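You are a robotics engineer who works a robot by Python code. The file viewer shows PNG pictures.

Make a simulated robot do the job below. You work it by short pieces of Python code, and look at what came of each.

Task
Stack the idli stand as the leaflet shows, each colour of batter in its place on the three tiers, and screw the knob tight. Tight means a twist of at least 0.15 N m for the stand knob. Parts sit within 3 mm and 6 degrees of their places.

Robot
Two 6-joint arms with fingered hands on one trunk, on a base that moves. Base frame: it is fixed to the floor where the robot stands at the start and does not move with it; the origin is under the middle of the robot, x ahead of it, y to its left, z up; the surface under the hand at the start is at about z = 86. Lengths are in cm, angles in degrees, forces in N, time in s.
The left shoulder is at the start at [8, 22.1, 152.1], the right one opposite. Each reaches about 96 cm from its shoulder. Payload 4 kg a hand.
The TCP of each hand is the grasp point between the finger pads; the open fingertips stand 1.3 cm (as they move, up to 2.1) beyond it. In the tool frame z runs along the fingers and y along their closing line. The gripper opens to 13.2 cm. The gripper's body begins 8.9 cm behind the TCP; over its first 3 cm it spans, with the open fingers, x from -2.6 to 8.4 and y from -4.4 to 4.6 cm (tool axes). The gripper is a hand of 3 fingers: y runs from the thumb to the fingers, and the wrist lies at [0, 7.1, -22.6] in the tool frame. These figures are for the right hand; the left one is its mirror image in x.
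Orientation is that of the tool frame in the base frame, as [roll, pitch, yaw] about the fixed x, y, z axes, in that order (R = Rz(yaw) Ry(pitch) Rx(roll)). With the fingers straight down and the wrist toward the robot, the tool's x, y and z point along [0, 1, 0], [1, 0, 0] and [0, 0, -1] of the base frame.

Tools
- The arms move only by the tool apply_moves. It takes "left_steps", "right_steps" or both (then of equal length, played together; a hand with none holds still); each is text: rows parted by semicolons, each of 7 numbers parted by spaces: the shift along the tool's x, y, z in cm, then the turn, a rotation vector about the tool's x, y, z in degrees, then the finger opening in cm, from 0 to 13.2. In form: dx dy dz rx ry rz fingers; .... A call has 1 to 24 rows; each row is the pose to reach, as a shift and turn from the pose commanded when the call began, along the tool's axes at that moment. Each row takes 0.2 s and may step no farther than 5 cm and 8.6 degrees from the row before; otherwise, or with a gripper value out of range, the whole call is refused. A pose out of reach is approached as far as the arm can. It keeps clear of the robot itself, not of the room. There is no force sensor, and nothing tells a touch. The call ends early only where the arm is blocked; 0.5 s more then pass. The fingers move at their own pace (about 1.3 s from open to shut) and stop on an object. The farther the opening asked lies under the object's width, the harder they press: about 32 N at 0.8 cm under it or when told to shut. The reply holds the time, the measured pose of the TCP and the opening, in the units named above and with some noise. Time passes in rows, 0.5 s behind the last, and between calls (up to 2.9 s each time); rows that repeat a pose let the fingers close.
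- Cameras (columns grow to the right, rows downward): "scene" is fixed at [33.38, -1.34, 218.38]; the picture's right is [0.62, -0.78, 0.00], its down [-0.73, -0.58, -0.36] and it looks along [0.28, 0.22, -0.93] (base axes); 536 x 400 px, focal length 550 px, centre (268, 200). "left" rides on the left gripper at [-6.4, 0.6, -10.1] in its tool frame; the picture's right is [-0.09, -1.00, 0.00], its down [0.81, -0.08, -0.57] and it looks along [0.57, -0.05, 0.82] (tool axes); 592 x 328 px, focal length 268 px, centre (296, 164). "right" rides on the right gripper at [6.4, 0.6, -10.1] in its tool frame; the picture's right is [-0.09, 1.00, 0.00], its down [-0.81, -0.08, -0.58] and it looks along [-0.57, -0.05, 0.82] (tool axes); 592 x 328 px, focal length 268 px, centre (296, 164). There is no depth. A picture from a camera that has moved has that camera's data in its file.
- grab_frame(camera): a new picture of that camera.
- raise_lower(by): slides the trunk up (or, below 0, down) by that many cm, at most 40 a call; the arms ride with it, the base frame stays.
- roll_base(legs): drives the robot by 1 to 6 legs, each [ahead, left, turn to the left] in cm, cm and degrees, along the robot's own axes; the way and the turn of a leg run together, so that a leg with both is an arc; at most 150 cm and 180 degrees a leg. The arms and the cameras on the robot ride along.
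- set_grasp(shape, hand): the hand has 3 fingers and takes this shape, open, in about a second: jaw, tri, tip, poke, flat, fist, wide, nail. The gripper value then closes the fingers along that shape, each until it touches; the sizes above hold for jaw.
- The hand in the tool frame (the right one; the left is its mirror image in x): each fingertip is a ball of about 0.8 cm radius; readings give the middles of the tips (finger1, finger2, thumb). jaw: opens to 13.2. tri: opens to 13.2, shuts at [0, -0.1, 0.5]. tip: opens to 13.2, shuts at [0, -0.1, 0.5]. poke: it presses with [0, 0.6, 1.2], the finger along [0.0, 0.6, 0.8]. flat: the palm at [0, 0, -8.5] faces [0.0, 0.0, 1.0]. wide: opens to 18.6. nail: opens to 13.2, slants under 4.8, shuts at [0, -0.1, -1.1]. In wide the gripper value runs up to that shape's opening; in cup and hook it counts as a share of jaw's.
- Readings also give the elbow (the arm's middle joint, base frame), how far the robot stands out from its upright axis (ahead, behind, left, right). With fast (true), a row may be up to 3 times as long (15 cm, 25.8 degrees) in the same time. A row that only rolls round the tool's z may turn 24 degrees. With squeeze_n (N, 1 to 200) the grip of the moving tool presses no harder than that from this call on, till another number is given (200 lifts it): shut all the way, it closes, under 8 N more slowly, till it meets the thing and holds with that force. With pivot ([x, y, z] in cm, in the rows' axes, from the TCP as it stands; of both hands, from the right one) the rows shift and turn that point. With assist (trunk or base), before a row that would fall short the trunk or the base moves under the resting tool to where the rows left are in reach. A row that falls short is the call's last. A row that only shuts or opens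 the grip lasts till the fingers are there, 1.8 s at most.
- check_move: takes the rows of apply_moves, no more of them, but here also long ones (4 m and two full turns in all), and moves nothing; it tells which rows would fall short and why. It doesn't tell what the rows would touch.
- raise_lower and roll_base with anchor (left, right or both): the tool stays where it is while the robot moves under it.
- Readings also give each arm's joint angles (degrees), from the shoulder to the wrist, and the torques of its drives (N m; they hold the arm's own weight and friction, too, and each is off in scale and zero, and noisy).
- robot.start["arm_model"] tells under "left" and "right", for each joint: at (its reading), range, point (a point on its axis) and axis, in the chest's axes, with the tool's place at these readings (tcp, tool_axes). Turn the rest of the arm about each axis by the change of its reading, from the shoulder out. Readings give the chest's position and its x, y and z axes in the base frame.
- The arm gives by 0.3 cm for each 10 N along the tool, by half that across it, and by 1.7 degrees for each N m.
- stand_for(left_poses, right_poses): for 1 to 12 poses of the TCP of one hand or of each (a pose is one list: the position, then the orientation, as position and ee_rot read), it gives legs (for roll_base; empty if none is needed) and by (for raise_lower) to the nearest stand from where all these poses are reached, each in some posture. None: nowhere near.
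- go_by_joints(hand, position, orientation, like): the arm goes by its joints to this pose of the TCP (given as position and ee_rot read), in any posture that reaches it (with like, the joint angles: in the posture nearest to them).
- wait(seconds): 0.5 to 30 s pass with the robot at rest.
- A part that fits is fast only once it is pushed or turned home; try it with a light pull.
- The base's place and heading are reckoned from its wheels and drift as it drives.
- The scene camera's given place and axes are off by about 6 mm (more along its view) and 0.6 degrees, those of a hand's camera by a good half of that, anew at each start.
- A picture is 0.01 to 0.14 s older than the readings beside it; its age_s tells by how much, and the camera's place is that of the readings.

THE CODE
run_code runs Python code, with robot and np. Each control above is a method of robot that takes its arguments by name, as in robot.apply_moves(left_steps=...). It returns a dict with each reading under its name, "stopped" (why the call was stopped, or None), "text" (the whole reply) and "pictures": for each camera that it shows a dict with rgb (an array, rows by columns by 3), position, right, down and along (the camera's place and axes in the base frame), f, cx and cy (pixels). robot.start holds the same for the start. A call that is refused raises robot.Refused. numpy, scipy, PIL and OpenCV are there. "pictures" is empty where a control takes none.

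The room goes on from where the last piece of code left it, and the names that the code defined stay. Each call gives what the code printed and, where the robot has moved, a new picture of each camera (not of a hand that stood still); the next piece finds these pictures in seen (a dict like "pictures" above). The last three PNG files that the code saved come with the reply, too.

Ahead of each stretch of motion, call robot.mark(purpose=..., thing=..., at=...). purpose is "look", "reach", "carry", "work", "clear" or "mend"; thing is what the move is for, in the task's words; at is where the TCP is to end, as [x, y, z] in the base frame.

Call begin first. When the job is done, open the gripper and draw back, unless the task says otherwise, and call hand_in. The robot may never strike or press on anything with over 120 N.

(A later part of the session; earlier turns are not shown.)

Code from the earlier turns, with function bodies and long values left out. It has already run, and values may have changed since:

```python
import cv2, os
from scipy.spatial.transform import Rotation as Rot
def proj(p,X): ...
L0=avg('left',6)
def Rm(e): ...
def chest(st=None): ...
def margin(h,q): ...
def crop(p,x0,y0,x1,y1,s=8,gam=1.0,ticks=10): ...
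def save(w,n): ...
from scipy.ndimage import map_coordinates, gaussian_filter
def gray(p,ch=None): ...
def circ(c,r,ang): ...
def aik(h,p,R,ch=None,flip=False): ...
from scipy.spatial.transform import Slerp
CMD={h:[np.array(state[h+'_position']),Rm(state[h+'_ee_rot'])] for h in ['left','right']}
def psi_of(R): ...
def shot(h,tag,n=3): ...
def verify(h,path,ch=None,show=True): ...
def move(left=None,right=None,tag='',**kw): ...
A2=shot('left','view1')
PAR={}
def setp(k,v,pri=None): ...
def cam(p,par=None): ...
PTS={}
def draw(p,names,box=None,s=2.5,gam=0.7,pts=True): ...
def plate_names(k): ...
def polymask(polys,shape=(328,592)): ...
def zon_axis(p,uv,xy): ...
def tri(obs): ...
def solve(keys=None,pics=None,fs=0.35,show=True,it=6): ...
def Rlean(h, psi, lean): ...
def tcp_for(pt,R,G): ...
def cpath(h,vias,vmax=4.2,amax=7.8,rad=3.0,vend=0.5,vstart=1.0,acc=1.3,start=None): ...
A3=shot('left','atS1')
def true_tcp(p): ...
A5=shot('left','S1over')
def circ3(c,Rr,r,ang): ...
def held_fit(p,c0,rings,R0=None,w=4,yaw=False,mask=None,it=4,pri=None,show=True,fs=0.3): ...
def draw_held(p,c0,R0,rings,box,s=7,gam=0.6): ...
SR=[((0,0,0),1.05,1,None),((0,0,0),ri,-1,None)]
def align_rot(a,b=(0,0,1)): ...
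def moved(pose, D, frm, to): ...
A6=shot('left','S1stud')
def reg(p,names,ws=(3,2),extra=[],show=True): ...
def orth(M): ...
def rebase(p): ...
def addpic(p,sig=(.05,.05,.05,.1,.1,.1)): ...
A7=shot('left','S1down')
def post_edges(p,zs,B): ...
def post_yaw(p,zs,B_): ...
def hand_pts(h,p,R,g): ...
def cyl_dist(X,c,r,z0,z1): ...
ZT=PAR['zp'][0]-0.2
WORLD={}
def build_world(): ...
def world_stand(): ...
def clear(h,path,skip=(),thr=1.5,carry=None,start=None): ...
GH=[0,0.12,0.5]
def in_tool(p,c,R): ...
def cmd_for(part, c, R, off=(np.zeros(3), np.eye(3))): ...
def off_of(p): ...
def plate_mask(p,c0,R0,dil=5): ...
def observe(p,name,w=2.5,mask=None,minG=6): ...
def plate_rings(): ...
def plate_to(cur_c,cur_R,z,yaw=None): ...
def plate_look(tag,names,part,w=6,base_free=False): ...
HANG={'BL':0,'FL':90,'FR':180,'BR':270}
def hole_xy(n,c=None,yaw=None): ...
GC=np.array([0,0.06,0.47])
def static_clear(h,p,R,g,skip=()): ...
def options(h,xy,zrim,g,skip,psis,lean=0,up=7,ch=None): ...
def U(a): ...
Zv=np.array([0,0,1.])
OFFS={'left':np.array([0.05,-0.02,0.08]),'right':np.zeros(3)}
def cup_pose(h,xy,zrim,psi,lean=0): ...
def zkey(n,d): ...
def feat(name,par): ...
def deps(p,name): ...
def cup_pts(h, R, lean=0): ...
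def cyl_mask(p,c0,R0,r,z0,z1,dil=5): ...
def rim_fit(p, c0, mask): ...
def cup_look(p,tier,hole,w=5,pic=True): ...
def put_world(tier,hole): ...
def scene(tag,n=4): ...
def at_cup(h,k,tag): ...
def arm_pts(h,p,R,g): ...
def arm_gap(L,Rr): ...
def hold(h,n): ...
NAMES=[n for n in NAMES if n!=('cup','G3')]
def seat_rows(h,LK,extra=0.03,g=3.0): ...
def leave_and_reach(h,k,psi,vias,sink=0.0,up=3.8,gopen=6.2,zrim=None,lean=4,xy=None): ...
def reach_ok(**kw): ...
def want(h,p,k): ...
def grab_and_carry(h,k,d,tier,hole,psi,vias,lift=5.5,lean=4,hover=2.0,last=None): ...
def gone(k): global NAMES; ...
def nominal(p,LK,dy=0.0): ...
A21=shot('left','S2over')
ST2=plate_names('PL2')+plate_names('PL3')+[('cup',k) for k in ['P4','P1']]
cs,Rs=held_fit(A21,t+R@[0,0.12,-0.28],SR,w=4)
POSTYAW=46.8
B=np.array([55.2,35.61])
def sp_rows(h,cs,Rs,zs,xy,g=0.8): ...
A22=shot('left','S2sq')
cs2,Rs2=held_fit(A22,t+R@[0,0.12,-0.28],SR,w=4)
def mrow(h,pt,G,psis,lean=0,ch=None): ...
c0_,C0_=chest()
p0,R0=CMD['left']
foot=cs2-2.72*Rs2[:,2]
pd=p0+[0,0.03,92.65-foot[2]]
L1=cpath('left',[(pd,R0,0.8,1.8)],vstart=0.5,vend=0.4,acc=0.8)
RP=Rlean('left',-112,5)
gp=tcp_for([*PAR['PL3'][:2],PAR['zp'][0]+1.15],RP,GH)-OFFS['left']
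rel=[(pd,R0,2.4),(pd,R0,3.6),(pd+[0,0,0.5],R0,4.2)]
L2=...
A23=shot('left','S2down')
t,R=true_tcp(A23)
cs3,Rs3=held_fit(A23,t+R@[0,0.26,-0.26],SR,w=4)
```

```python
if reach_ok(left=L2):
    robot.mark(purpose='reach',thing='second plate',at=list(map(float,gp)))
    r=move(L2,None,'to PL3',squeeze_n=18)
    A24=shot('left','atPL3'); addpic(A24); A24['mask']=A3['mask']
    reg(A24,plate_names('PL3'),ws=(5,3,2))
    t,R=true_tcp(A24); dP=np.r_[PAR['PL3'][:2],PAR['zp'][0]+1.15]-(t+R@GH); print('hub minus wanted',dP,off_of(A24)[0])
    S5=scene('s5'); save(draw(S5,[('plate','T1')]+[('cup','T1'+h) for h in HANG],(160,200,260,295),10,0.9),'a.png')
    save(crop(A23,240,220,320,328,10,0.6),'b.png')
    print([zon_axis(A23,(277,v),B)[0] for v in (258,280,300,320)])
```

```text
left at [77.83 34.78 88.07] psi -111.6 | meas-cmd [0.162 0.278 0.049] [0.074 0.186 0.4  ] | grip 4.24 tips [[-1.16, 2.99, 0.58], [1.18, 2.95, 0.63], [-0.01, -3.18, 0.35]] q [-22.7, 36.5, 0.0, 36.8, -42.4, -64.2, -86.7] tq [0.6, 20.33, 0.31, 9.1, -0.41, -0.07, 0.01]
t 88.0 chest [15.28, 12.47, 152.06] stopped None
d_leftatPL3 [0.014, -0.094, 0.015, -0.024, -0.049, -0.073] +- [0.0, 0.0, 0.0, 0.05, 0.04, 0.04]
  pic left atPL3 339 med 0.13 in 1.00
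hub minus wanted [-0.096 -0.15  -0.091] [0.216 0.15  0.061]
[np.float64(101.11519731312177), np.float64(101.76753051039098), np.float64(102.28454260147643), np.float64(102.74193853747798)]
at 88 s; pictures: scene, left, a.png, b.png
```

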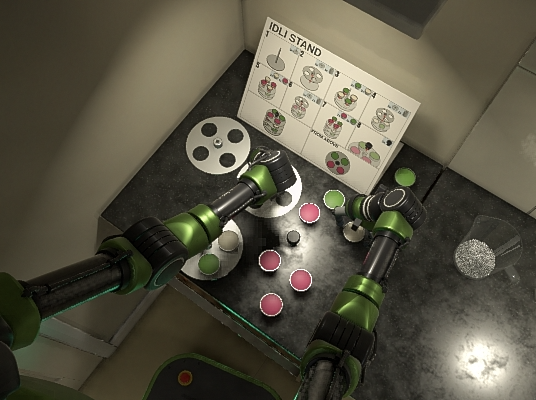

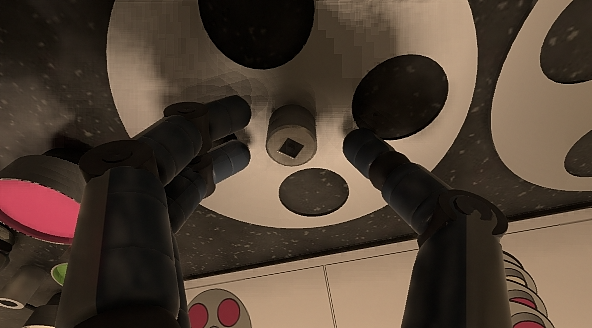

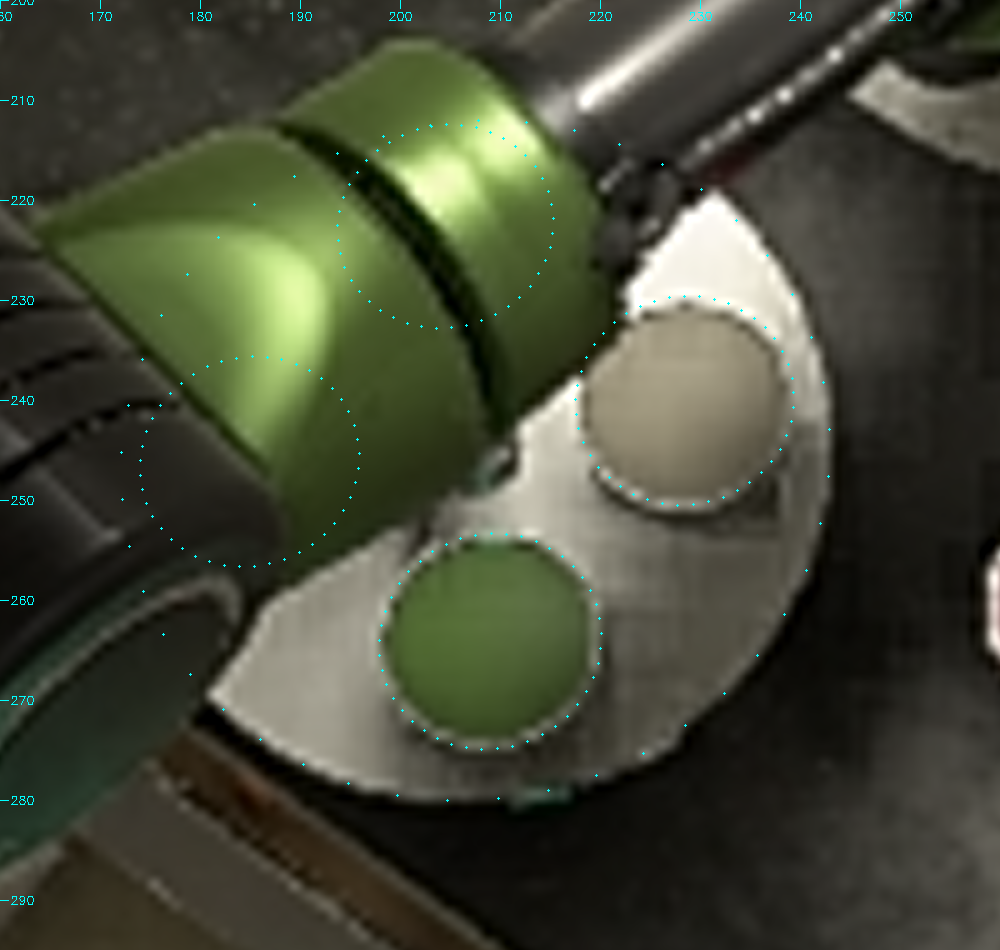

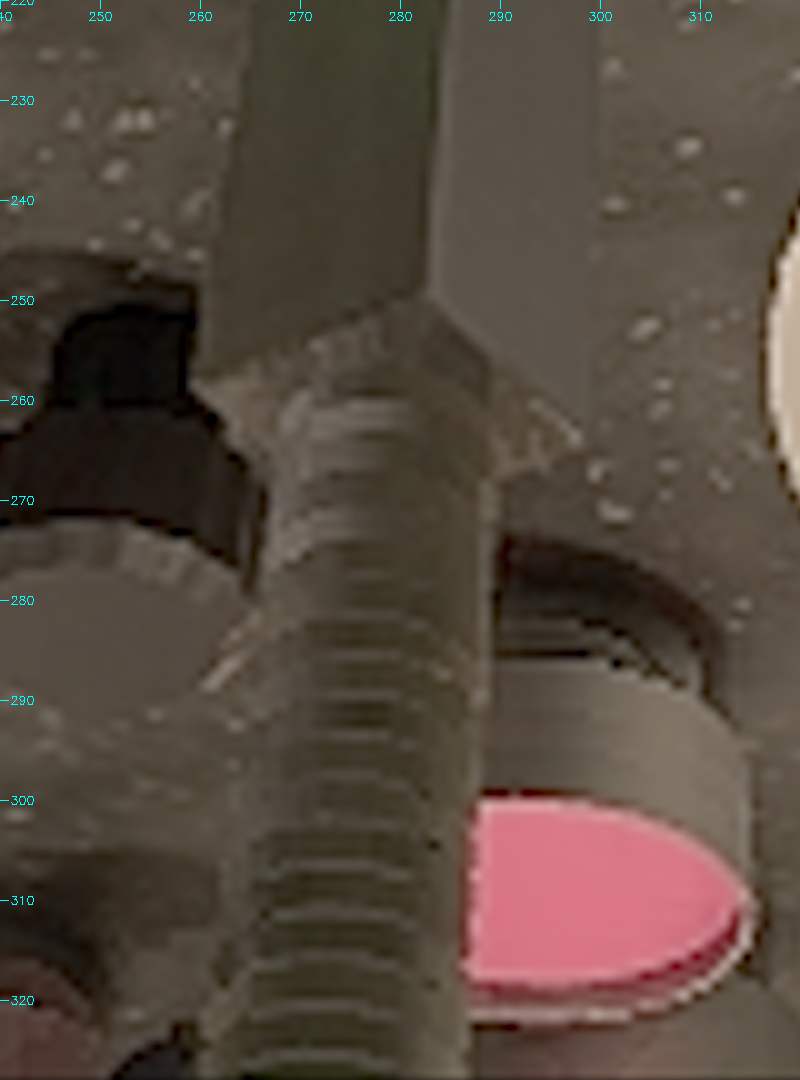

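```python
PAR['base'][:]=B
p0,R0=CMD['left']; p1=p0+dP*[0.8,0.8,1]
cl=[(p1,R0,3.2),(p1,R0,2.2),(p1,R0,0.8),(p1,R0,0.8),(p1,R0,0.8)]
t,R=true_tcp(A24); PART=(R.T@(np.r_[PAR['PL3'][:2],PAR['zp'][0]]-(t+dP)),R.T@Rm([0,0,PAR['PL3'][2]+90])); print(PART[0])
over=cmd_for(PART,[*B,104.7],Rm([0,0,POSTYAW]),(np.array([0.15,0.02,-0.05]),np.eye(3))); print(over[0],psi_of(over[1]))
mid=Slerp([0,1],Rot.from_matrix([R0,over[1]]))
L=cl+cpath('left',[(p1+[0,0,2.5],R0,0.8,2.5),(np.r_[p1[:2]*0.72+over[0][:2]*0.28,over[0][2]+1.3],mid(0.5).as_matrix(),0.8),(over[0]+[2.0,0,1.0],over[1],0.8),(*over,0.8,1.3)],start=cl[-1],vmax=3.8,rad=4,acc=0.9,vstart=0.5)
PP=np.array([(*(PART[0]+PART[1]@[r_*np.cos(a),r_*np.sin(a),-0.1]),0.1) for a in np.radians(np.arange(0,360,5)) for r_ in (8.6,7.6,6.6,5.6,4.6,3.6,2.6,1.6,0.6)])
verify('left',L); clear('left',L[5:],skip=['PL3','PL3hub'],carry=(1.7,PP),thr=3,start=cl[-1]); arm_gap(L,None); print(len(L))
if reach_ok(left=L):
    robot.mark(purpose='carry',thing='second plate',at=[float(over[0][0]),float(over[0][1]),96.1])
    r=move(L,None,'PL3 over post',squeeze_n=18); gone('PL3'); gone('PL3hub')
    ST3=plate_names('PL2')+[('cup',k) for k in ['P4','P1','P2','P3']]
    A25,c2,R2,PART=plate_look('PL3over',ST3,PART,w=10)
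    save(draw(A25,NAMES),'a.png'); save(draw_held(A25,c2,R2,plate_rings(),(0,0,592,328),2.5,0.7),'b.png')
```

```text
[-0.097  0.12   1.646]
[ 55.137  35.683 106.398] -152.80979579103436
left rows 19 maxstep 3.72 cm 5.3 deg min margin 19.5 at 18 jump 11 qend [ -19.   -6.    0.  127.  -16.  -84. -152.]
  clearance {'table': (0.17, 0), 'PL2': (1.08, 0), 'stud': (1.32, 13), 'P1': (1.83, 0)}
  arm gap 11.6 at 0
19
left at [ 55.3   35.86 106.23] psi -152.6 | meas-cmd [ 0.163  0.177 -0.168] [-0.076  0.058  0.201] | grip 1.74 tips [[-1.17, 1.51, 0.46], [1.2, 1.47, 0.49], [0.1, -1.5, 0.19]] q [-18.6, -5.5, 0.0, 126.7, -15.7, -83.9, -151.4] tq [-1.07, 8.91, 0.34, 9.92, -0.27, 0.52, 0.06]
t 94.0 chest [15.11, 12.58, 152.11] stopped None
d_leftPL3over [0.011, -0.035, 0.005, -0.04, -0.027, -0.018] +- [0.03, 0.03, 0.04, 0.08, 0.06, 0.06]
  pic left PL3over 219 med 0.11 in 1.00
held [55.082, 35.607, 104.631] axis [-0.0467, -0.0071, 0.9989] tilt 2.7 yaw 48.61 n [70, 118, 49, 19, 0] med 0.20 in 0.89
off [ 0.146  0.14  -0.138] err [-0.118 -0.003] part [-0.041  0.276  1.632]
at 94 s; pictures: scene, left, a.png, b.png
```

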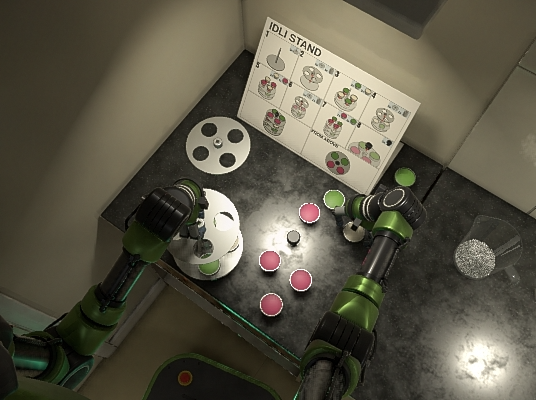

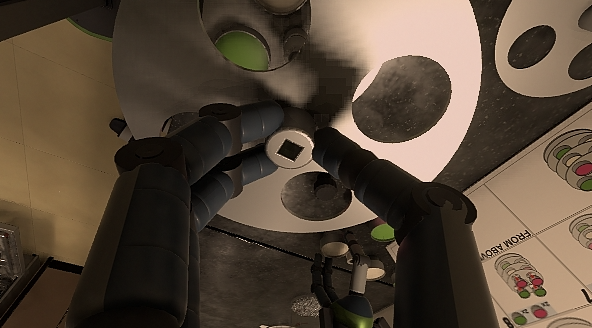

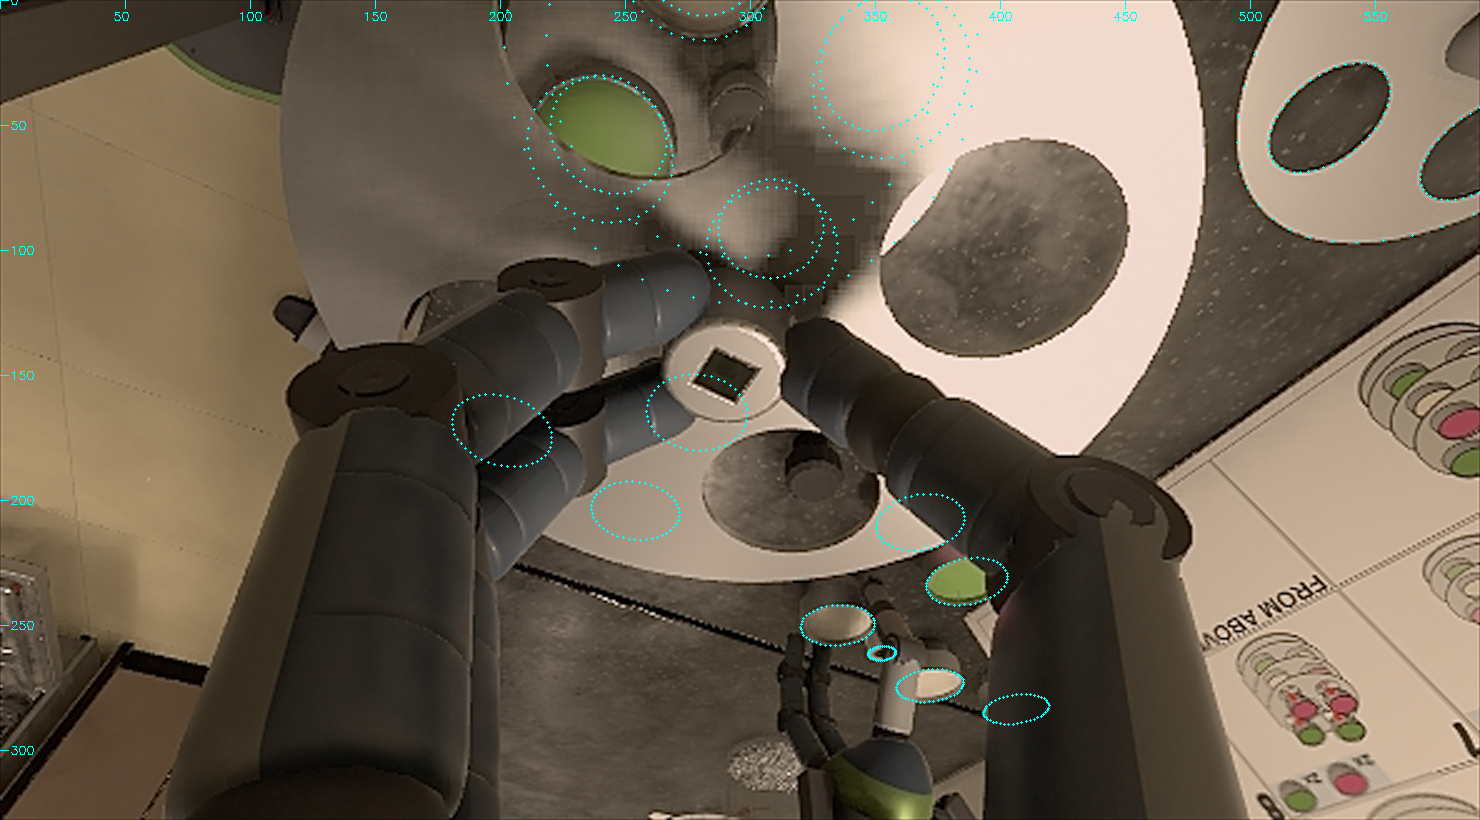

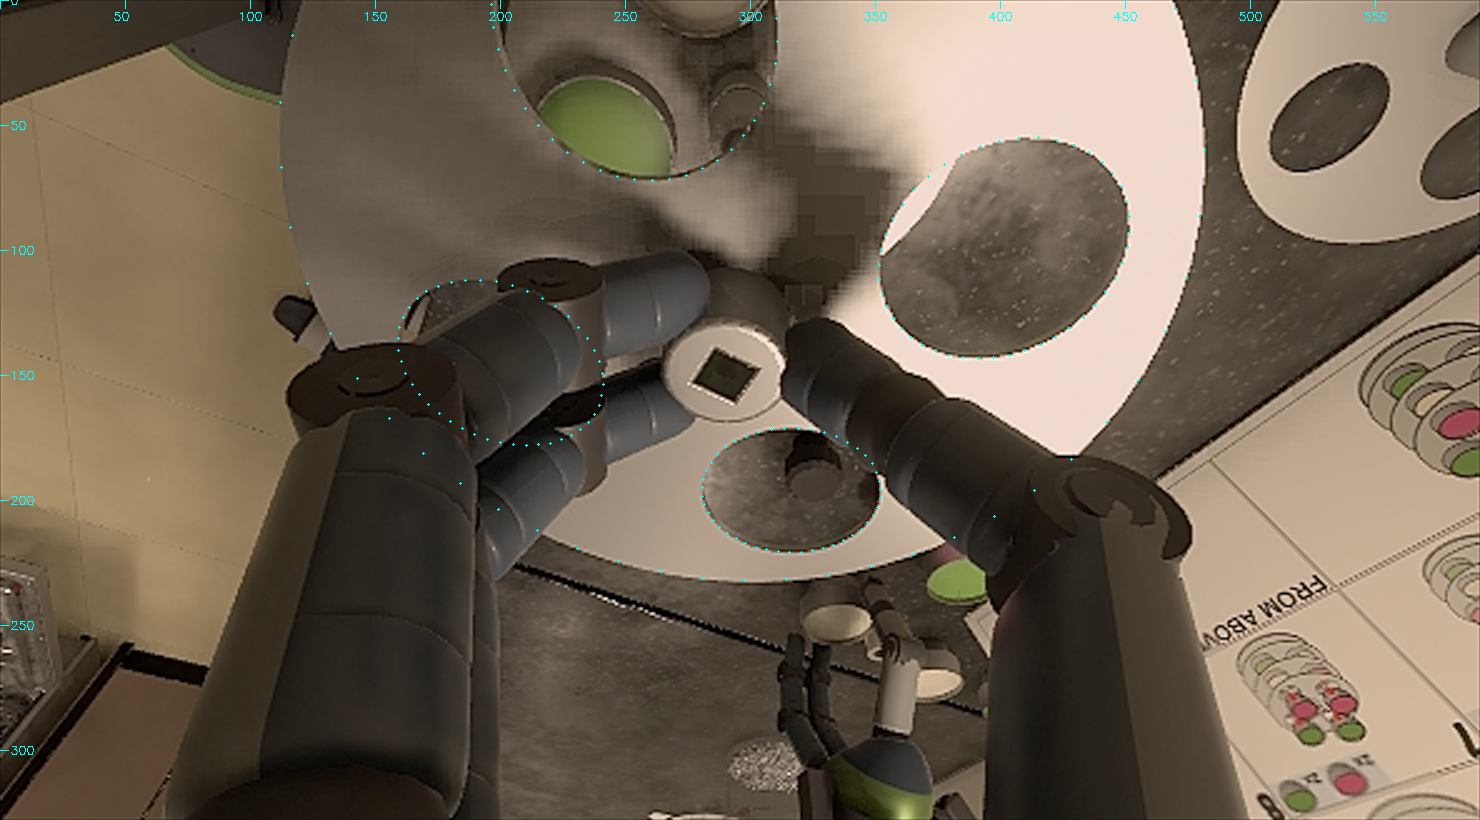

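```python
def ptfun(name,par):
    if name[0]=='xyz': return np.array(name[1:4],float)
def scene_mask(p,skip=()):
    m=p.get('mask2',p['mask']).copy()
    for k,(c,r_,z0,z1) in p.get('world',WORLD).items():
        if k in skip: continue
        cc=cam(p); X=np.r_[circ([*c[:2],z0],r_,np.linspace(0,6.28,24)),circ([*c[:2],z1],r_,np.linspace(0,6.28,24))]
        if ((X-cc['position'])@cc['along']).min()<1: continue
        m|=cyl_mask(p,np.array([*c[:2],0.]),np.eye(3),r_+0.15,z0,z1,3)
    return m
def ortho_hp(p,x0,x1,y0,y1,s):
    c=cam(p); xs=x0+np.arange(int((x1-x0)*s))/s; ys=y0+np.arange(int((y1-y0)*s))/s
    X,Y=np.meshgrid(xs,ys,indexing='ij'); P=np.stack([X,Y,np.full_like(X,PAR['zp'][0]-0.2)],-1); uv=proj(c,P).astype(np.float32)
    g=np.log(gray(p)+20).astype(np.float32); w=cv2.remap(g,uv[...,0]-.5,uv[...,1]-.5,cv2.INTER_CUBIC)
    ok=cv2.remap((~scene_mask(p)).astype(np.uint8),uv[...,0]-.5,uv[...,1]-.5,cv2.INTER_NEAREST,borderValue=0)>0
    ok&=((P-c['position'])@c['along']>2)&(X>48)&(Y<62.5+(X-50)*0.057)&((X<88)|(Y<10))
    return gaussian_filter(w,0.06*s)-gaussian_filter(w,0.25*s),ok
def speckle(p,refs,s=16,half=1.4,srch=0.45,thr=0.65):
    x0,x1,y0,y1=46,100,-25,66; a,oka=ortho_hp(p,x0,x1,y0,y1,s); h=int(half*s); sr=int(srch*s); n=0; best={}
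    for k in [k for k in PTS if k[0]==p['hand']+p['tag']]: del PTS[k]
    for q in refs:
        b,okb=ortho_hp(q,x0,x1,y0,y1,s)
        for i in range(h+sr,a.shape[0]-h-sr,h):
            for j in range(h+sr,a.shape[1]-h-sr,h):
                if not(oka[i-h:i+h,j-h:j+h].all() and okb[i-h:i+h,j-h:j+h].all()): continue
                r_=cv2.matchTemplate(a[i-h-sr:i+h+sr,j-h-sr:j+h+sr],b[i-h:i+h,j-h:j+h],cv2.TM_CCOEFF_NORMED); ii,jj=np.unravel_index(r_.argmax(),r_.shape)
                if r_.max()<thr or ii in(0,2*sr) or jj in(0,2*sr): continue
                f=lambda m,c,pp:0.5*(m-pp)/(m-2*c+pp)
                di=ii-sr+f(r_[ii-1,jj],r_[ii,jj],r_[ii+1,jj]); dj=jj-sr+f(r_[ii,jj-1],r_[ii,jj],r_[ii,jj+1])
                if r_.max()>best.get((i,j),(0,))[0]: best[(i,j)]=(r_.max(),di,dj)
    z=PAR['zp'][0]-0.2; c=cam(p); D=np.array([v[1:] for v in best.values()]).reshape(-1,2)/s
    med=np.median(D,0) if len(D) else 0
    for (i,j),(sc,di,dj) in best.items():
        if np.linalg.norm(np.array([di,dj])/s-med)>0.15: continue
        X=(x0+i/s,y0+j/s,z); PTS[(p['hand']+p['tag'],i,j)]=(p,('xyz',)+X,proj(c,np.array(X)+[di/s,dj/s,0]),0.3); n+=1
    print('speckle',n,'of',len(best),'median shift',med,'spread',D.std(0) if len(D) else None)
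W0=dict(WORLD); W0['PL3']=(PAR['PL3'][:2].copy(),8.7,ZT,88.3)
for p in (A21,A22): p['world']=W0
WORLD['S2on']=(B,1.05,91.5,94.3)
for w in (3,2):
    for p in (A21,A22):
        m=p['mask']|cyl_mask(p,np.r_[B,0],np.eye(3),0.6,91,103.3)
        p['mask2']=m
        for n in [('cup','T1FR'),('cup','T1BL'),('cup','T1FL')]: observe(p,n,w)
    solve(['T1FR','T1BL','T1FL','zT1FR','zT1BL','zT1FL'],[A21,A22],show=(w==2))
for it in range(2):
    speckle(A25,[A21,A22]); solve(['d_leftPL3over'],[A25])
t,R=true_tcp(A25); c2,R2=t+R@PART[0],R@PART[1]; print(c2-[*B,0],off_of(A25)[0])
w_=crop(A25,195,0,330,90,9,0.6)
for cc,rr in [([*B,91.55+2.72],1.05),([*B,91.55],1.15),([*PAR['T1FR'],PAR['zT1FR'][0]],2.65),([*PAR['T1FL'],PAR['zT1FL'][0]],2.65)]:
    for u,v in (proj(cam(A25),circ(cc,rr,np.radians(np.arange(0,360,10))))-(195,0))*9: cv2.circle(w_,(int(u),int(v)),2,(0,255,255),-1)
save(w_,'a.png')
```

```text
T1FR [51.549, 31.778] +- [0.01, 0.02]
T1BL [59.013, 39.442] +- [0.02, 0.01]
T1FL [51.03, 39.3] +- [0.03, 0.02]
zT1FR [91.246] +- [0.09]
zT1BL [91.55] +- [0.07]
zT1FL [91.365] +- [0.13]
  pic left S2over 876 med 0.11 in 0.95
  pic left S2sq 704 med 0.13 in 0.95
speckle 0 of 0 median shift 0 spread None
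d_leftPL3over [0.011, -0.035, 0.005, -0.04, -0.027, -0.018] +- [0.03, 0.03, 0.04, 0.08, 0.06, 0.06]
  pic left PL3over 219 med 0.11 in 1.00
speckle 0 of 0 median shift 0 spread None
d_leftPL3over [0.011, -0.035, 0.005, -0.04, -0.027, -0.018] +- [0.03, 0.03, 0.04, 0.08, 0.06, 0.06]
  pic left PL3over 219 med 0.11 in 1.00
[ -0.118  -0.003 104.631] [ 0.147  0.14  -0.138]
at 94 s; pictures: a.png
```

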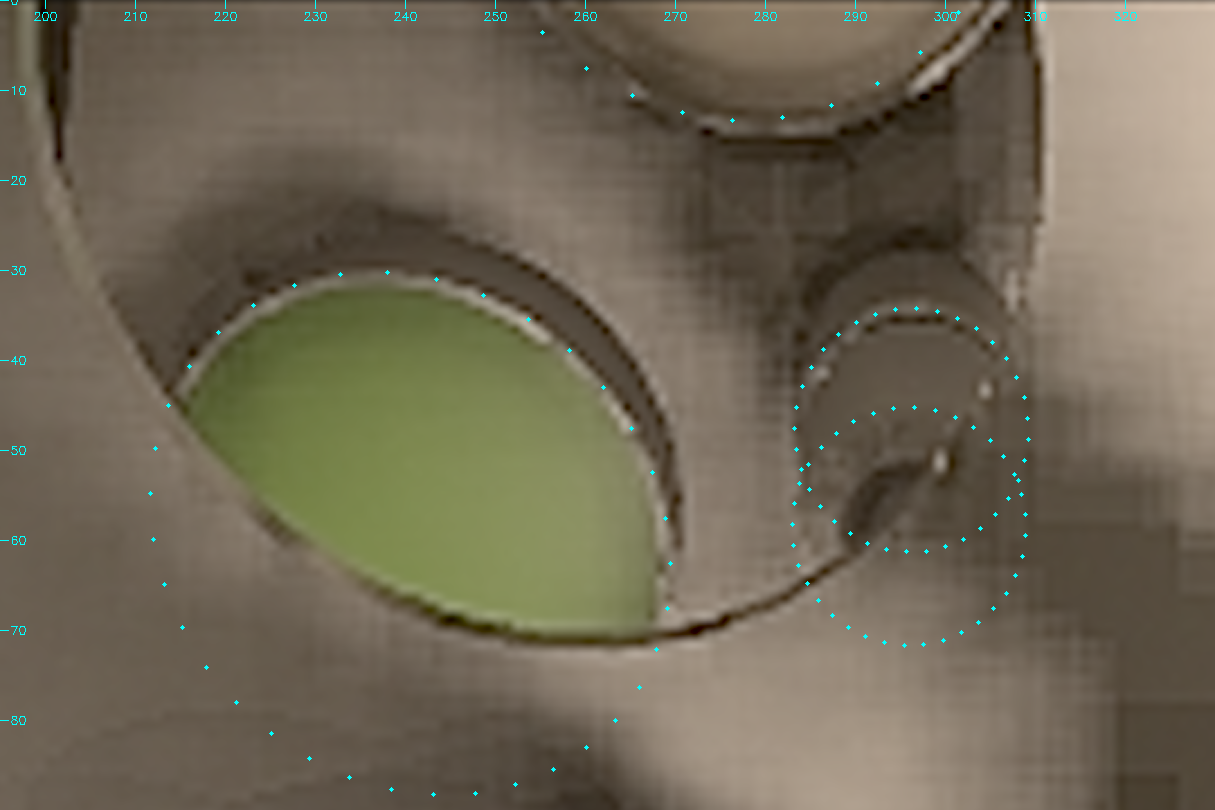

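```python
a,oka=ortho_hp(A25,46,100,-25,66,16); b,okb=ortho_hp(A21,46,100,-25,66,16)
print(oka.mean(),okb.mean(),(oka&okb).mean(),scene_mask(A25).mean(),scene_mask(A21).mean())
im=np.r_[np.clip(128+a*800,0,255)*(0.4+0.6*oka),np.clip(128+b*800,0,255)*(0.4+0.6*okb)].astype(np.uint8); save(im,'a.png')
```

```text
0.042223112535612534 0.1604153947903948 0.00630612154049654 0.6519858272907053 0.5759362640079103
at 94 s; pictures: a.png
```

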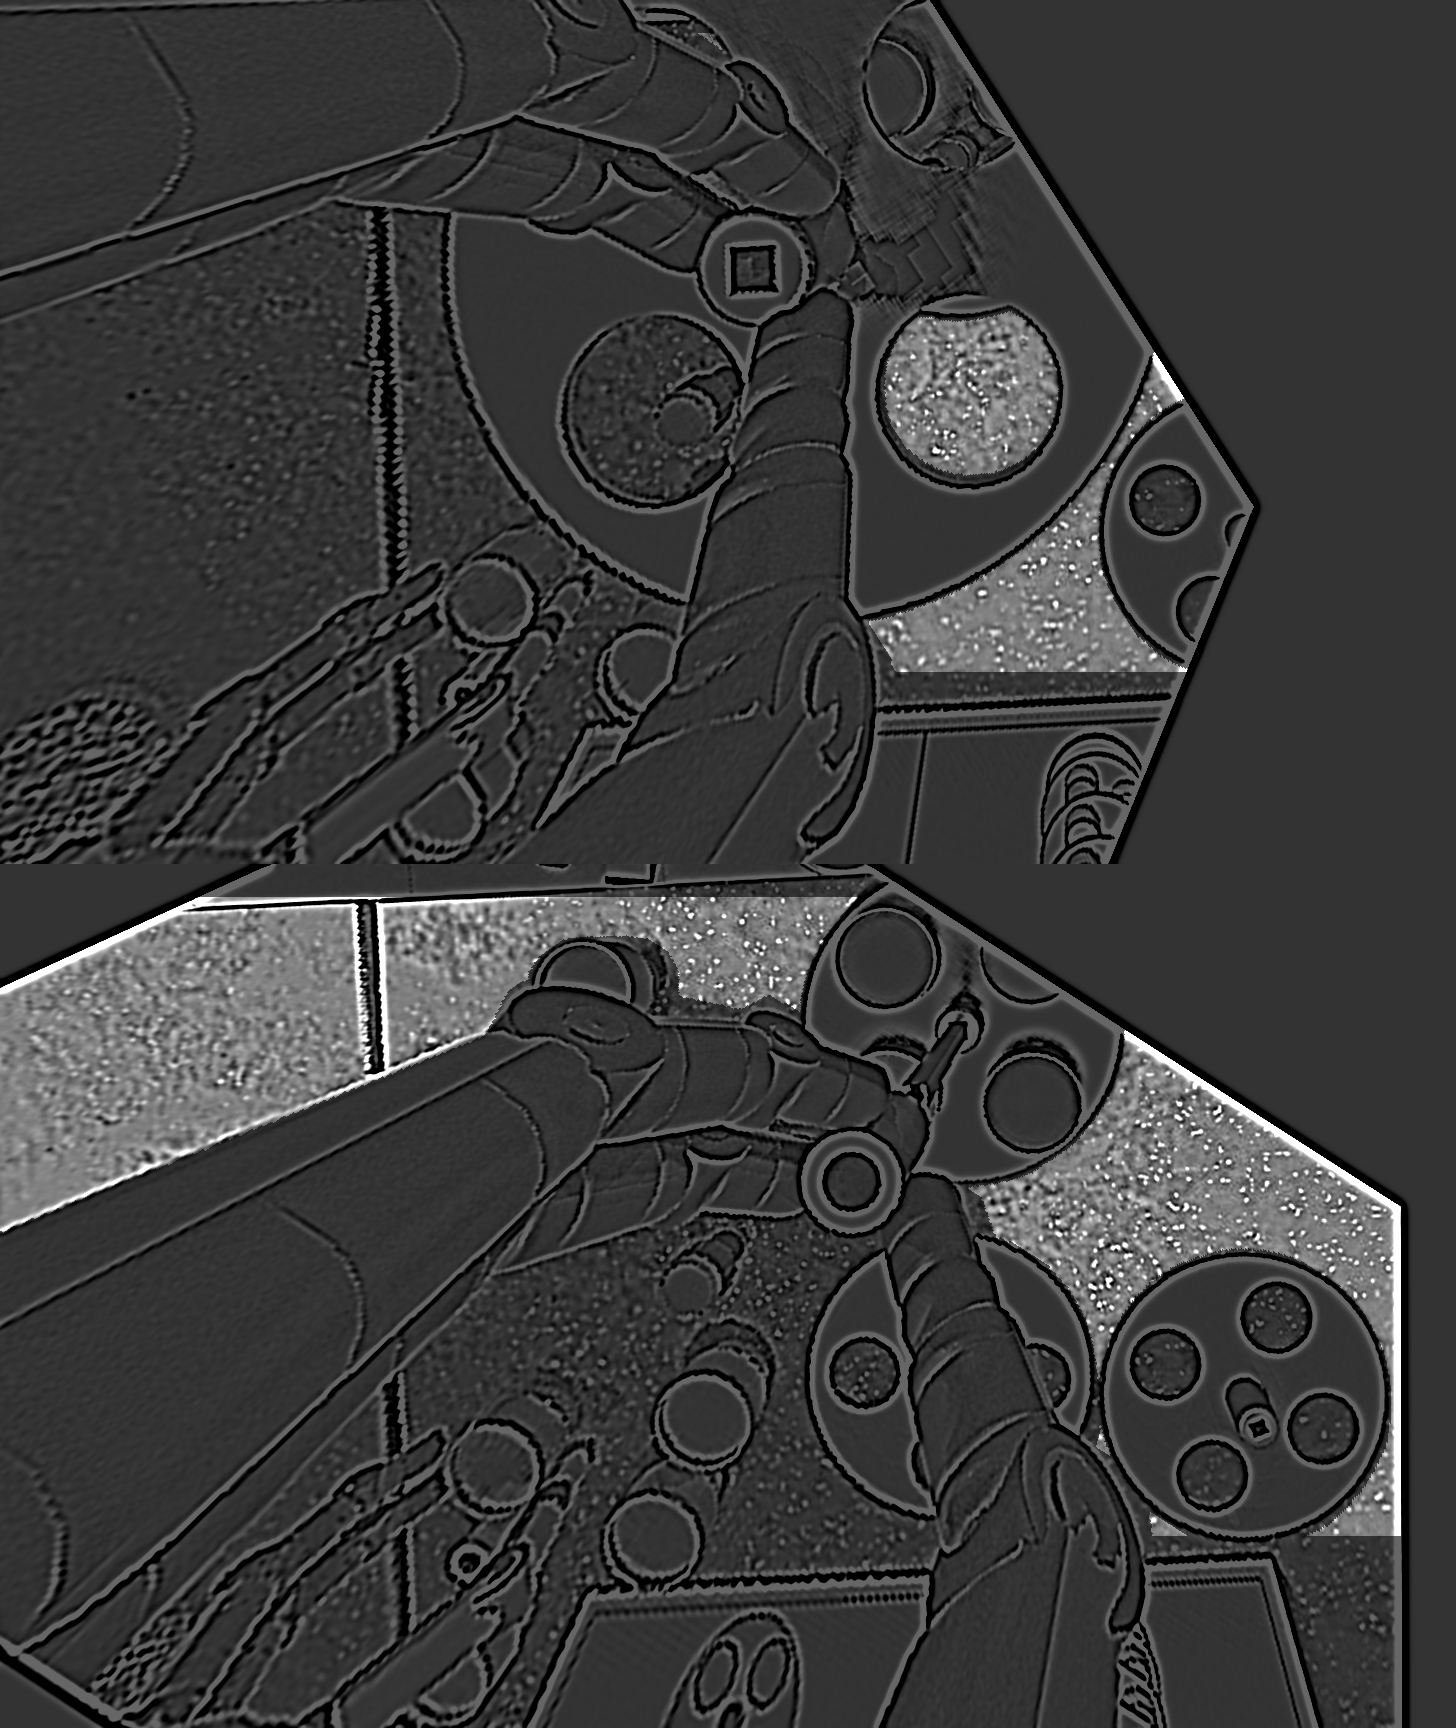

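```python
MNAR=polymask([[(65,328),(130,175),(115,155),(140,138),(200,115),(200,102),(275,98),(318,100),(320,128),(345,128),(420,183),(460,185),(480,215),(500,328),(392,328),(392,235),(312,172),(280,175),(240,200),(204,235),(204,328)]])
for p in (A5,A6,A21,A22): p['mask']=MNAR; p.pop('mask2',None)
for p in (A2,L0,A5,A6,A21,A22): p['world']={}
A25['mask']=MNAR; A25['mask2']=MNAR|plate_mask(A25,c2,R2)
REFS=[A2,L0,A5,A6,A21,A22]
for it in range(2):
    speckle(A25,REFS,half=1.0,thr=0.6); solve(['d_leftPL3over'],[A25])
t,R=true_tcp(A25); c2,R2=t+R@PART[0],R@PART[1]; print(c2-[*B,0],off_of(A25)[0])
es=np.array([proj(cam(A25),np.array(v[1][1:]))-v[2] for k,v in PTS.items() if k[0]=='leftPL3over']); print(es.std(0),es.mean(0))
c2,R2=held_fit(A25,c2,plate_rings(),R2,w=2,yaw=True,mask=A7['mask'],it=2); PART=in_tool(A25,c2,R2)
# check with the hub's own square hole
hc=c2+R2[:,2]*1.9; print('hub hole px',proj(cam(A25),hc))
w_=crop(A25,255,115,325,180,12,0.8,5)
for u,v in (proj(cam(A25),circ3(hc,R2,0.626,np.radians([0,90,180,270])))-(255,115))*12: cv2.circle(w_,(int(u),int(v)),3,(255,0,0),-1)
save(w_,'a.png')
```

```text
speckle 293 of 325 median shift [0.018 0.016] spread [0.087 0.064]
d_leftPL3over [0.004, -0.052, 0.044, -0.015, 0.016, -0.018] +- [0.02, 0.01, 0.02, 0.01, 0.03, 0.01]
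  pic left PL3over 219 med 0.12 in 1.00
speckle 294 of 321 median shift [0.    0.002] spread [0.075 0.056]
d_leftPL3over [0.007, -0.052, 0.047, -0.013, 0.023, -0.019] +- [0.02, 0.01, 0.02, 0.01, 0.03, 0.01]
  pic left PL3over 219 med 0.12 in 1.00
[ -0.124  -0.02  104.672] [ 0.142  0.122 -0.097]
[0.137 0.112] [-0.002  0.004]
held [55.076, 35.59, 104.672] axis [-0.0459, -0.0076, 0.9989] tilt 2.7 yaw 48.61 n [70, 118, 49, 19, 0] med 0.20 in 0.89
hub hole px [289.764 149.913]
at 94 s; pictures: a.png
```

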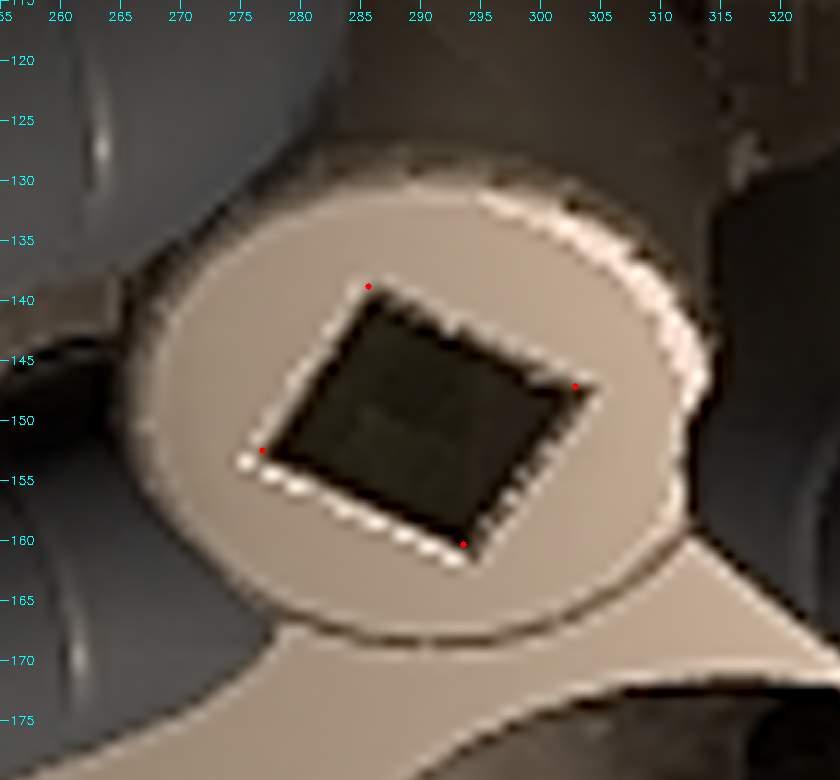

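```python
def plate_look(tag,names,part,w=6):
    p=shot('left',tag); addpic(p); p['mask']=MNAR; t,R=true_tcp(p)
    c,Rr=held_fit(p,t+R@part[0],plate_rings(),R@part[1],w=w,yaw=True,mask=A7['mask'],it=5,show=False)
    part=in_tool(p,c,Rr); p['mask2']=MNAR|plate_mask(p,c,Rr)
    for k in range(2):
        for n in names: observe(p,n,2.5)
        speckle(p,REFS,half=1.0,thr=0.6); solve(['d_left'+tag],[p],show=(k==1))
    t,R=true_tcp(p)
    c,Rr=held_fit(p,t+R@part[0],plate_rings(),R@part[1],w=2,yaw=True,mask=A7['mask'],it=2)
    print('off',off_of(p)[0],'err',c[:2]-PAR['base'],'part',in_tool(p,c,Rr)[0])
    return p,c,Rr,in_tool(p,c,Rr)
a=plate_to(c2,R2,103.8); b=plate_to(c2,R2,101.95)
pl=cpath('left',[(*a,0.8,0.6),(*b,0.8,0.8)],rad=0.1,vstart=0.4,vend=0.3)
r=move(pl,None,'PL3 on stud')
A26,c3,R3,PART=plate_look('PL3stud',ST3,PART)
```

```text
left at [ 55.45  35.85 103.67] psi -154.2 | meas-cmd [ 0.106  0.139 -0.001] [-0.076 -0.21   0.403] | grip 1.71 tips [[-1.2, 1.41, 0.44], [1.27, 1.57, 0.41], [0.05, -1.31, 0.32]] q [-17.9, -5.6, 0.0, 122.5, -14.0, -81.5, -152.6] tq [0.83, 8.08, -0.26, 9.99, -0.22, 0.45, 0.0]
t 95.6 chest [15.12, 12.59, 152.11] stopped None
speckle 310 of 343 median shift [0.107 0.102] spread [0.106 0.093]
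speckle 312 of 337 median shift [-0.001  0.   ] spread [0.074 0.056]
d_leftPL3stud [-0.043, -0.099, -0.004, -0.006, 0.041, -0.059] +- [0.01, 0.01, 0.01, 0.01, 0.03, 0.01]
  pic left PL3stud 209 med 0.15 in 0.93
held [55.14, 35.542, 102.038] axis [0.0153, 0.0078, 0.9999] tilt 1.0 yaw 46.72 n [70, 116, 52, 15, 0] med 0.20 in 0.94
off [ 0.059  0.043 -0.01 ] err [-0.06  -0.068] part [-0.042  0.26   1.636]
at 96 s; pictures: scene, left
```

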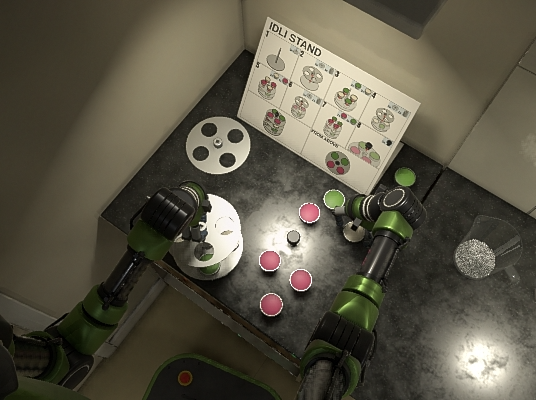

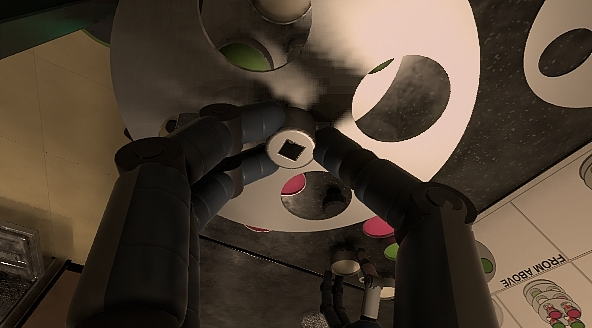

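```python
R3h=align_rot(R3[:,2],(R3[:,2]*0.4+0.6*Zv)/np.linalg.norm(R3[:,2]*0.4+0.6*Zv)).T@Rm([0,0,np.degrees(np.arctan2(R3[1,0],R3[0,0]))])
rows=[(*plate_to(c3,R3h,z),0.8) for z in (101.85,101.6,101.3,100.95)]
r=move(rows,None,'PL3 on square')
A27,c4,R4,PART=plate_look('PL3sq',ST3,PART)
save(crop(A27,250,100,340,180,9,0.8),'a.png')
```

```text
left at [ 55.48  35.88 102.62] psi -154.2 | meas-cmd [0.092 0.109 0.035] [-0.084 -0.002  0.253] | grip 1.71 tips [[-1.2, 1.41, 0.44], [1.27, 1.57, 0.41], [0.05, -1.31, 0.32]] q [-18.1, -6.2, 0.0, 121.2, -14.4, -79.4, -152.1] tq [0.32, 8.14, 0.12, 10.03, -0.24, 0.54, 0.04]
t 96.7 chest [15.11, 12.58, 152.11] stopped None
speckle 280 of 349 median shift [ 0.135 -0.134] spread [0.094 0.091]
speckle 324 of 346 median shift [-0.    -0.001] spread [0.065 0.062]
d_leftPL3sq [-0.03, -0.043, -0.063, 0.035, 0.022, -0.021] +- [0.01, 0.01, 0.01, 0.01, 0.03, 0.01]
  pic left PL3sq 238 med 0.16 in 0.87
held [55.199, 35.576, 101.001] axis [0.0169, 0.0051, 0.9998] tilt 1.0 yaw 46.70 n [69, 118, 51, 14, 0] med 0.17 in 0.94
off [0.073 0.011 0.039] err [-0.001 -0.034] part [-0.043  0.269  1.635]
at 97 s; pictures: scene, left, a.png
```

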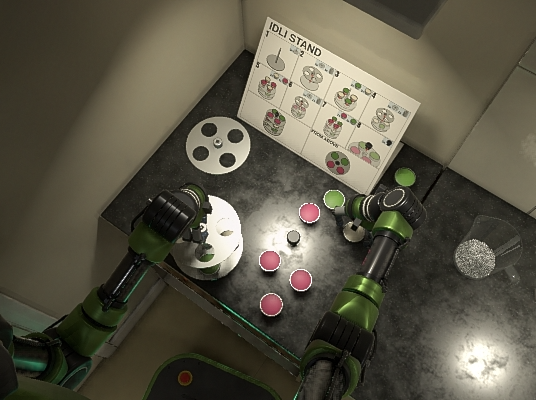

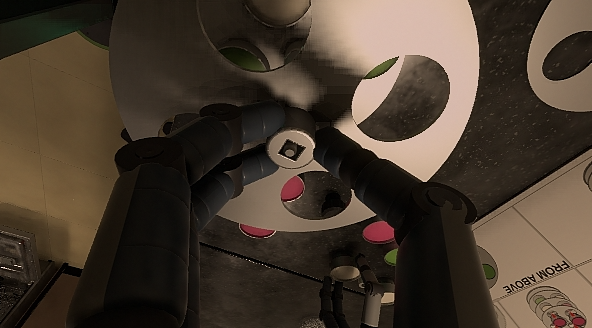

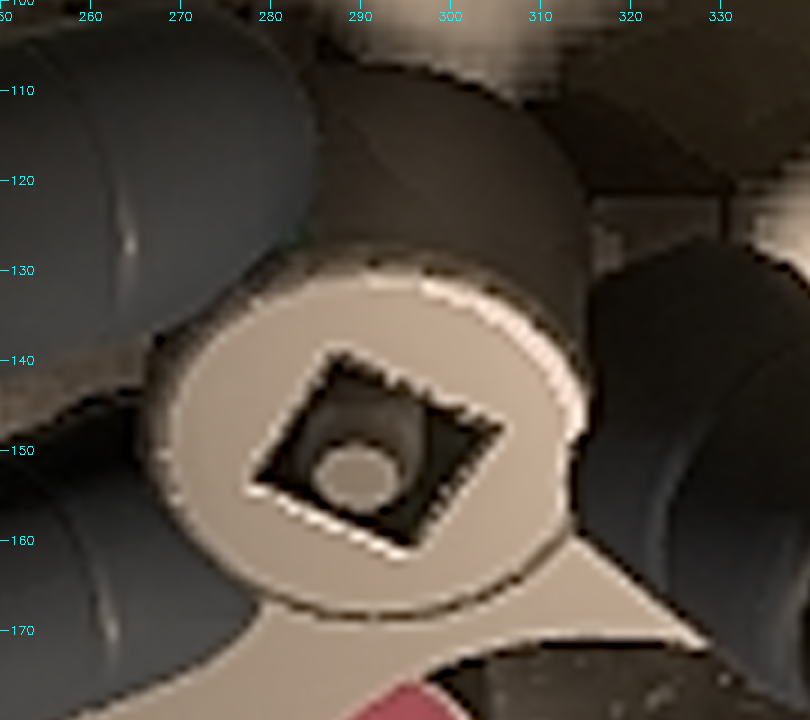

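```python
p0,R0=CMD['left']; ZP2=89.65+1.9+2.72+0.2
pd=p0+[0,0.02,ZP2+0.05-c4[2]]
L1=cpath('left',[(pd,R0,0.8,1.5)],vstart=0.4,vend=0.3,acc=0.6)
clear('left',L1[-2:],carry=(1.7,),thr=1.5,start=L1[-3])
r=move(L1,None,'PL3 down',squeeze_n=12)
A28,c5,R5,PART=plate_look('PL3down',ST3,PART)
```

```text
clearance {'post': (0.46, 1), 'S2on': (0.7, 1), 'stud': (0.75, 1)}
left at [55.48 35.67 96.2 ] psi -154.2 | meas-cmd [ 0.092 -0.121  0.096] [ 0.05  -0.048  0.26 ] | grip 1.69 tips [[-1.17, 1.53, 0.39], [1.13, 1.49, 0.52], [0.06, -1.5, 0.32]] q [-18.2, -8.5, 0.0, 112.5, -15.3, -68.7, -149.0] tq [-0.25, 6.64, 0.27, 8.84, 0.26, 0.47, 0.17]
t 98.2 chest [15.01, 12.64, 152.14] stopped None
speckle 135 of 164 median shift [-0.016  0.203] spread [0.037 0.096]
speckle 164 of 165 median shift [ 0.005 -0.004] spread [0.037 0.038]
d_leftPL3down [-0.054, -0.025, 0.05, -0.057, 0.014, -0.007] +- [0.01, 0.01, 0.01, 0.01, 0.03, 0.01]
  pic left PL3down 179 med 0.19 in 0.88
held [55.182, 35.547, 94.648] axis [0.0129, 0.0086, 0.9999] tilt 0.9 yaw 46.70 n [64, 119, 52, 18, 0] med 0.16 in 0.92
off [ 0.047 -0.051  0.176] err [-0.018 -0.063] part [-0.053  0.257  1.642]
at 98 s; pictures: scene, left
```

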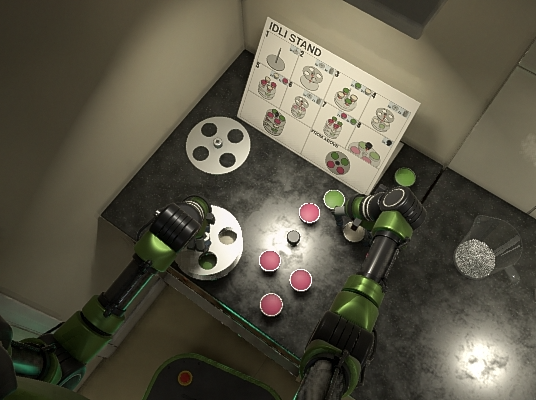

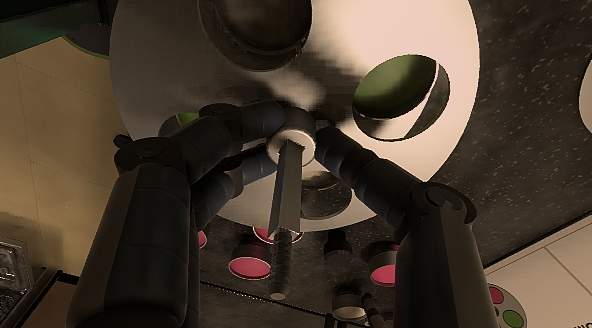

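```python
ZP2=94.52; setp('T2',[55.19,35.58,46.7],[1,1,10]); setp('zT2',ZP2,0.1)
WORLD['T2']=(B.copy(),8.7,ZP2-0.2,ZP2); WORLD['T2hub']=(B.copy(),1.15,ZP2,ZP2+1.9)
options('left',PAR['P2'],PAR['zc'][0],6.6,['P2'],range(-180,-100,10),lean=4,up=10)
options('left',hole_xy('FL'),ZP2+1.77,6.2,['T2'],range(-160,-100,10),lean=4,up=4)
p0,R0=CMD['left']; pd=p0-[0,0,0.1]; OFFS['left']=np.array([0.14,0.04,-0.05])
gp,Rg=cup_pose('left',PAR['P2'],PAR['zc'][0],-150,4)
rel=[(pd,R0,2.6),(pd,R0,3.8)]
L2=rel+cpath('left',[(pd+[0,0,3],R0,4.4,2.0),(pd+U(-64)*6+[0,0,3],R0,4.8),(gp+[-0.3,0.3,9],Rg,6.6),(gp,Rg,6.6,1.8)],start=rel[-1],rad=1.5)
verify('left',L2); clear('left',L2[2:],thr=2.5,start=L2[1]); arm_gap(L2,None)
```

```text
-180:knob 1.2 m16/13 | -170:knob 1.5 m30/24 | -160:knob 2.1 m43/35 | -150:P4 2.3 m49/35 | -140:P4 2.5 m43/30 | -130:P3 1.8 m37/24 | -120:P3 1.2 m31/18 | -110:P3 0.8 m24/12
-160:T2hub 3.0 m9/8 | -150:T1FL 3.6 m23/21 | -140:T1FL 3.6 m29/24 | -130:T2hub 3.5 m30/24 | -120:T2hub 2.8 m31/26 | -110:T2hub 2.1 m27/21
left rows 14 maxstep 4.00 cm 2.1 deg min margin 21.9 at 2 jump 7 qend [ -40.    5.    0.   86.  -32.  -66. -118.]
  clearance {'P2': (0.56, 11), 'T2': (0.6, 0), 'T2hub': (0.83, 0), 'post': (1.4, 0), 'table': (1.66, 11), 'S2on': (1.68, 0), 'stud': (1.69, 0), 'P4': (2.23, 11)}
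  arm gap 9.2 at 9
at 98 s; pictures: none, as the robot has not moved
```

```python
if reach_ok(left=L2):
    robot.mark(purpose='reach',thing='pink batter cup',at=list(map(float,gp)))
    r=move(L2,None,'to P2')
    A29,d=at_cup('left','P2','atP2')
    S6=scene('s6'); observe(S6,('plate','T2'),2); solve(['T2'],[S6]); save(draw(S6,plate_names('T2'),(160,190,260,295),10,0.9),'a.png')
    OFFS['left']=np.array([0.15,0.07,0.03])
    L,tp=grab_and_carry('left','P2',d,'T2','FL',-135,[(np.array([54,27,100.6]),Rlean('left',-142,4),3.0),(np.array([48.6,33,100.4]),Rlean('left',-135,4),3.0)],lift=9.5,last=np.array([-1.0,-0.3,1.5]))
    arm_gap(L,None); print(len(L))
```

```text
left at [61.61 21.26 89.15] psi -150.0 | meas-cmd [ 0.097  0.009 -0.116] [-0.037 -0.136  0.007] | grip 6.55 tips [[-1.2, 4.07, 0.5], [1.22, 4.13, 0.49], [-0.02, -4.2, 0.42]] q [-39.5, 5.3, 0.0, 85.5, -32.6, -65.5, -117.4] tq [0.3, 11.8, -0.27, 9.54, -0.54, 0.28, -0.01]
t 102.1 chest [15.16, 12.44, 152.1] stopped None
held [61.545, 21.298, 89.384] axis [0.0011, 0.0, 1.0] tilt 0.1 yaw 0.00 n [120, 120] med 0.14 in 1.00
cup minus wanted [-0.013  0.112  0.034] model diff [-0.073  0.066 -0.043]
T2 [55.226, 35.598, 46.7] +- [0.04, 0.05, 10.0]
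  pic scene s6 77 med 0.15 in 0.88
left rows 16 maxstep 3.91 cm 3.4 deg min margin 21.6 at 11 jump 7 qend [ -16.  -14.    0.  121.  -26.  -75. -133.]
  clearance {'stud': (0.42, 7), 'T2': (0.49, 11), 'table': (0.55, 0), 'post': (0.58, 7), 'T2hub': (1.55, 11)}
  arm gap 9.2 at 6
16
at 102 s; pictures: scene, left, a.png
```

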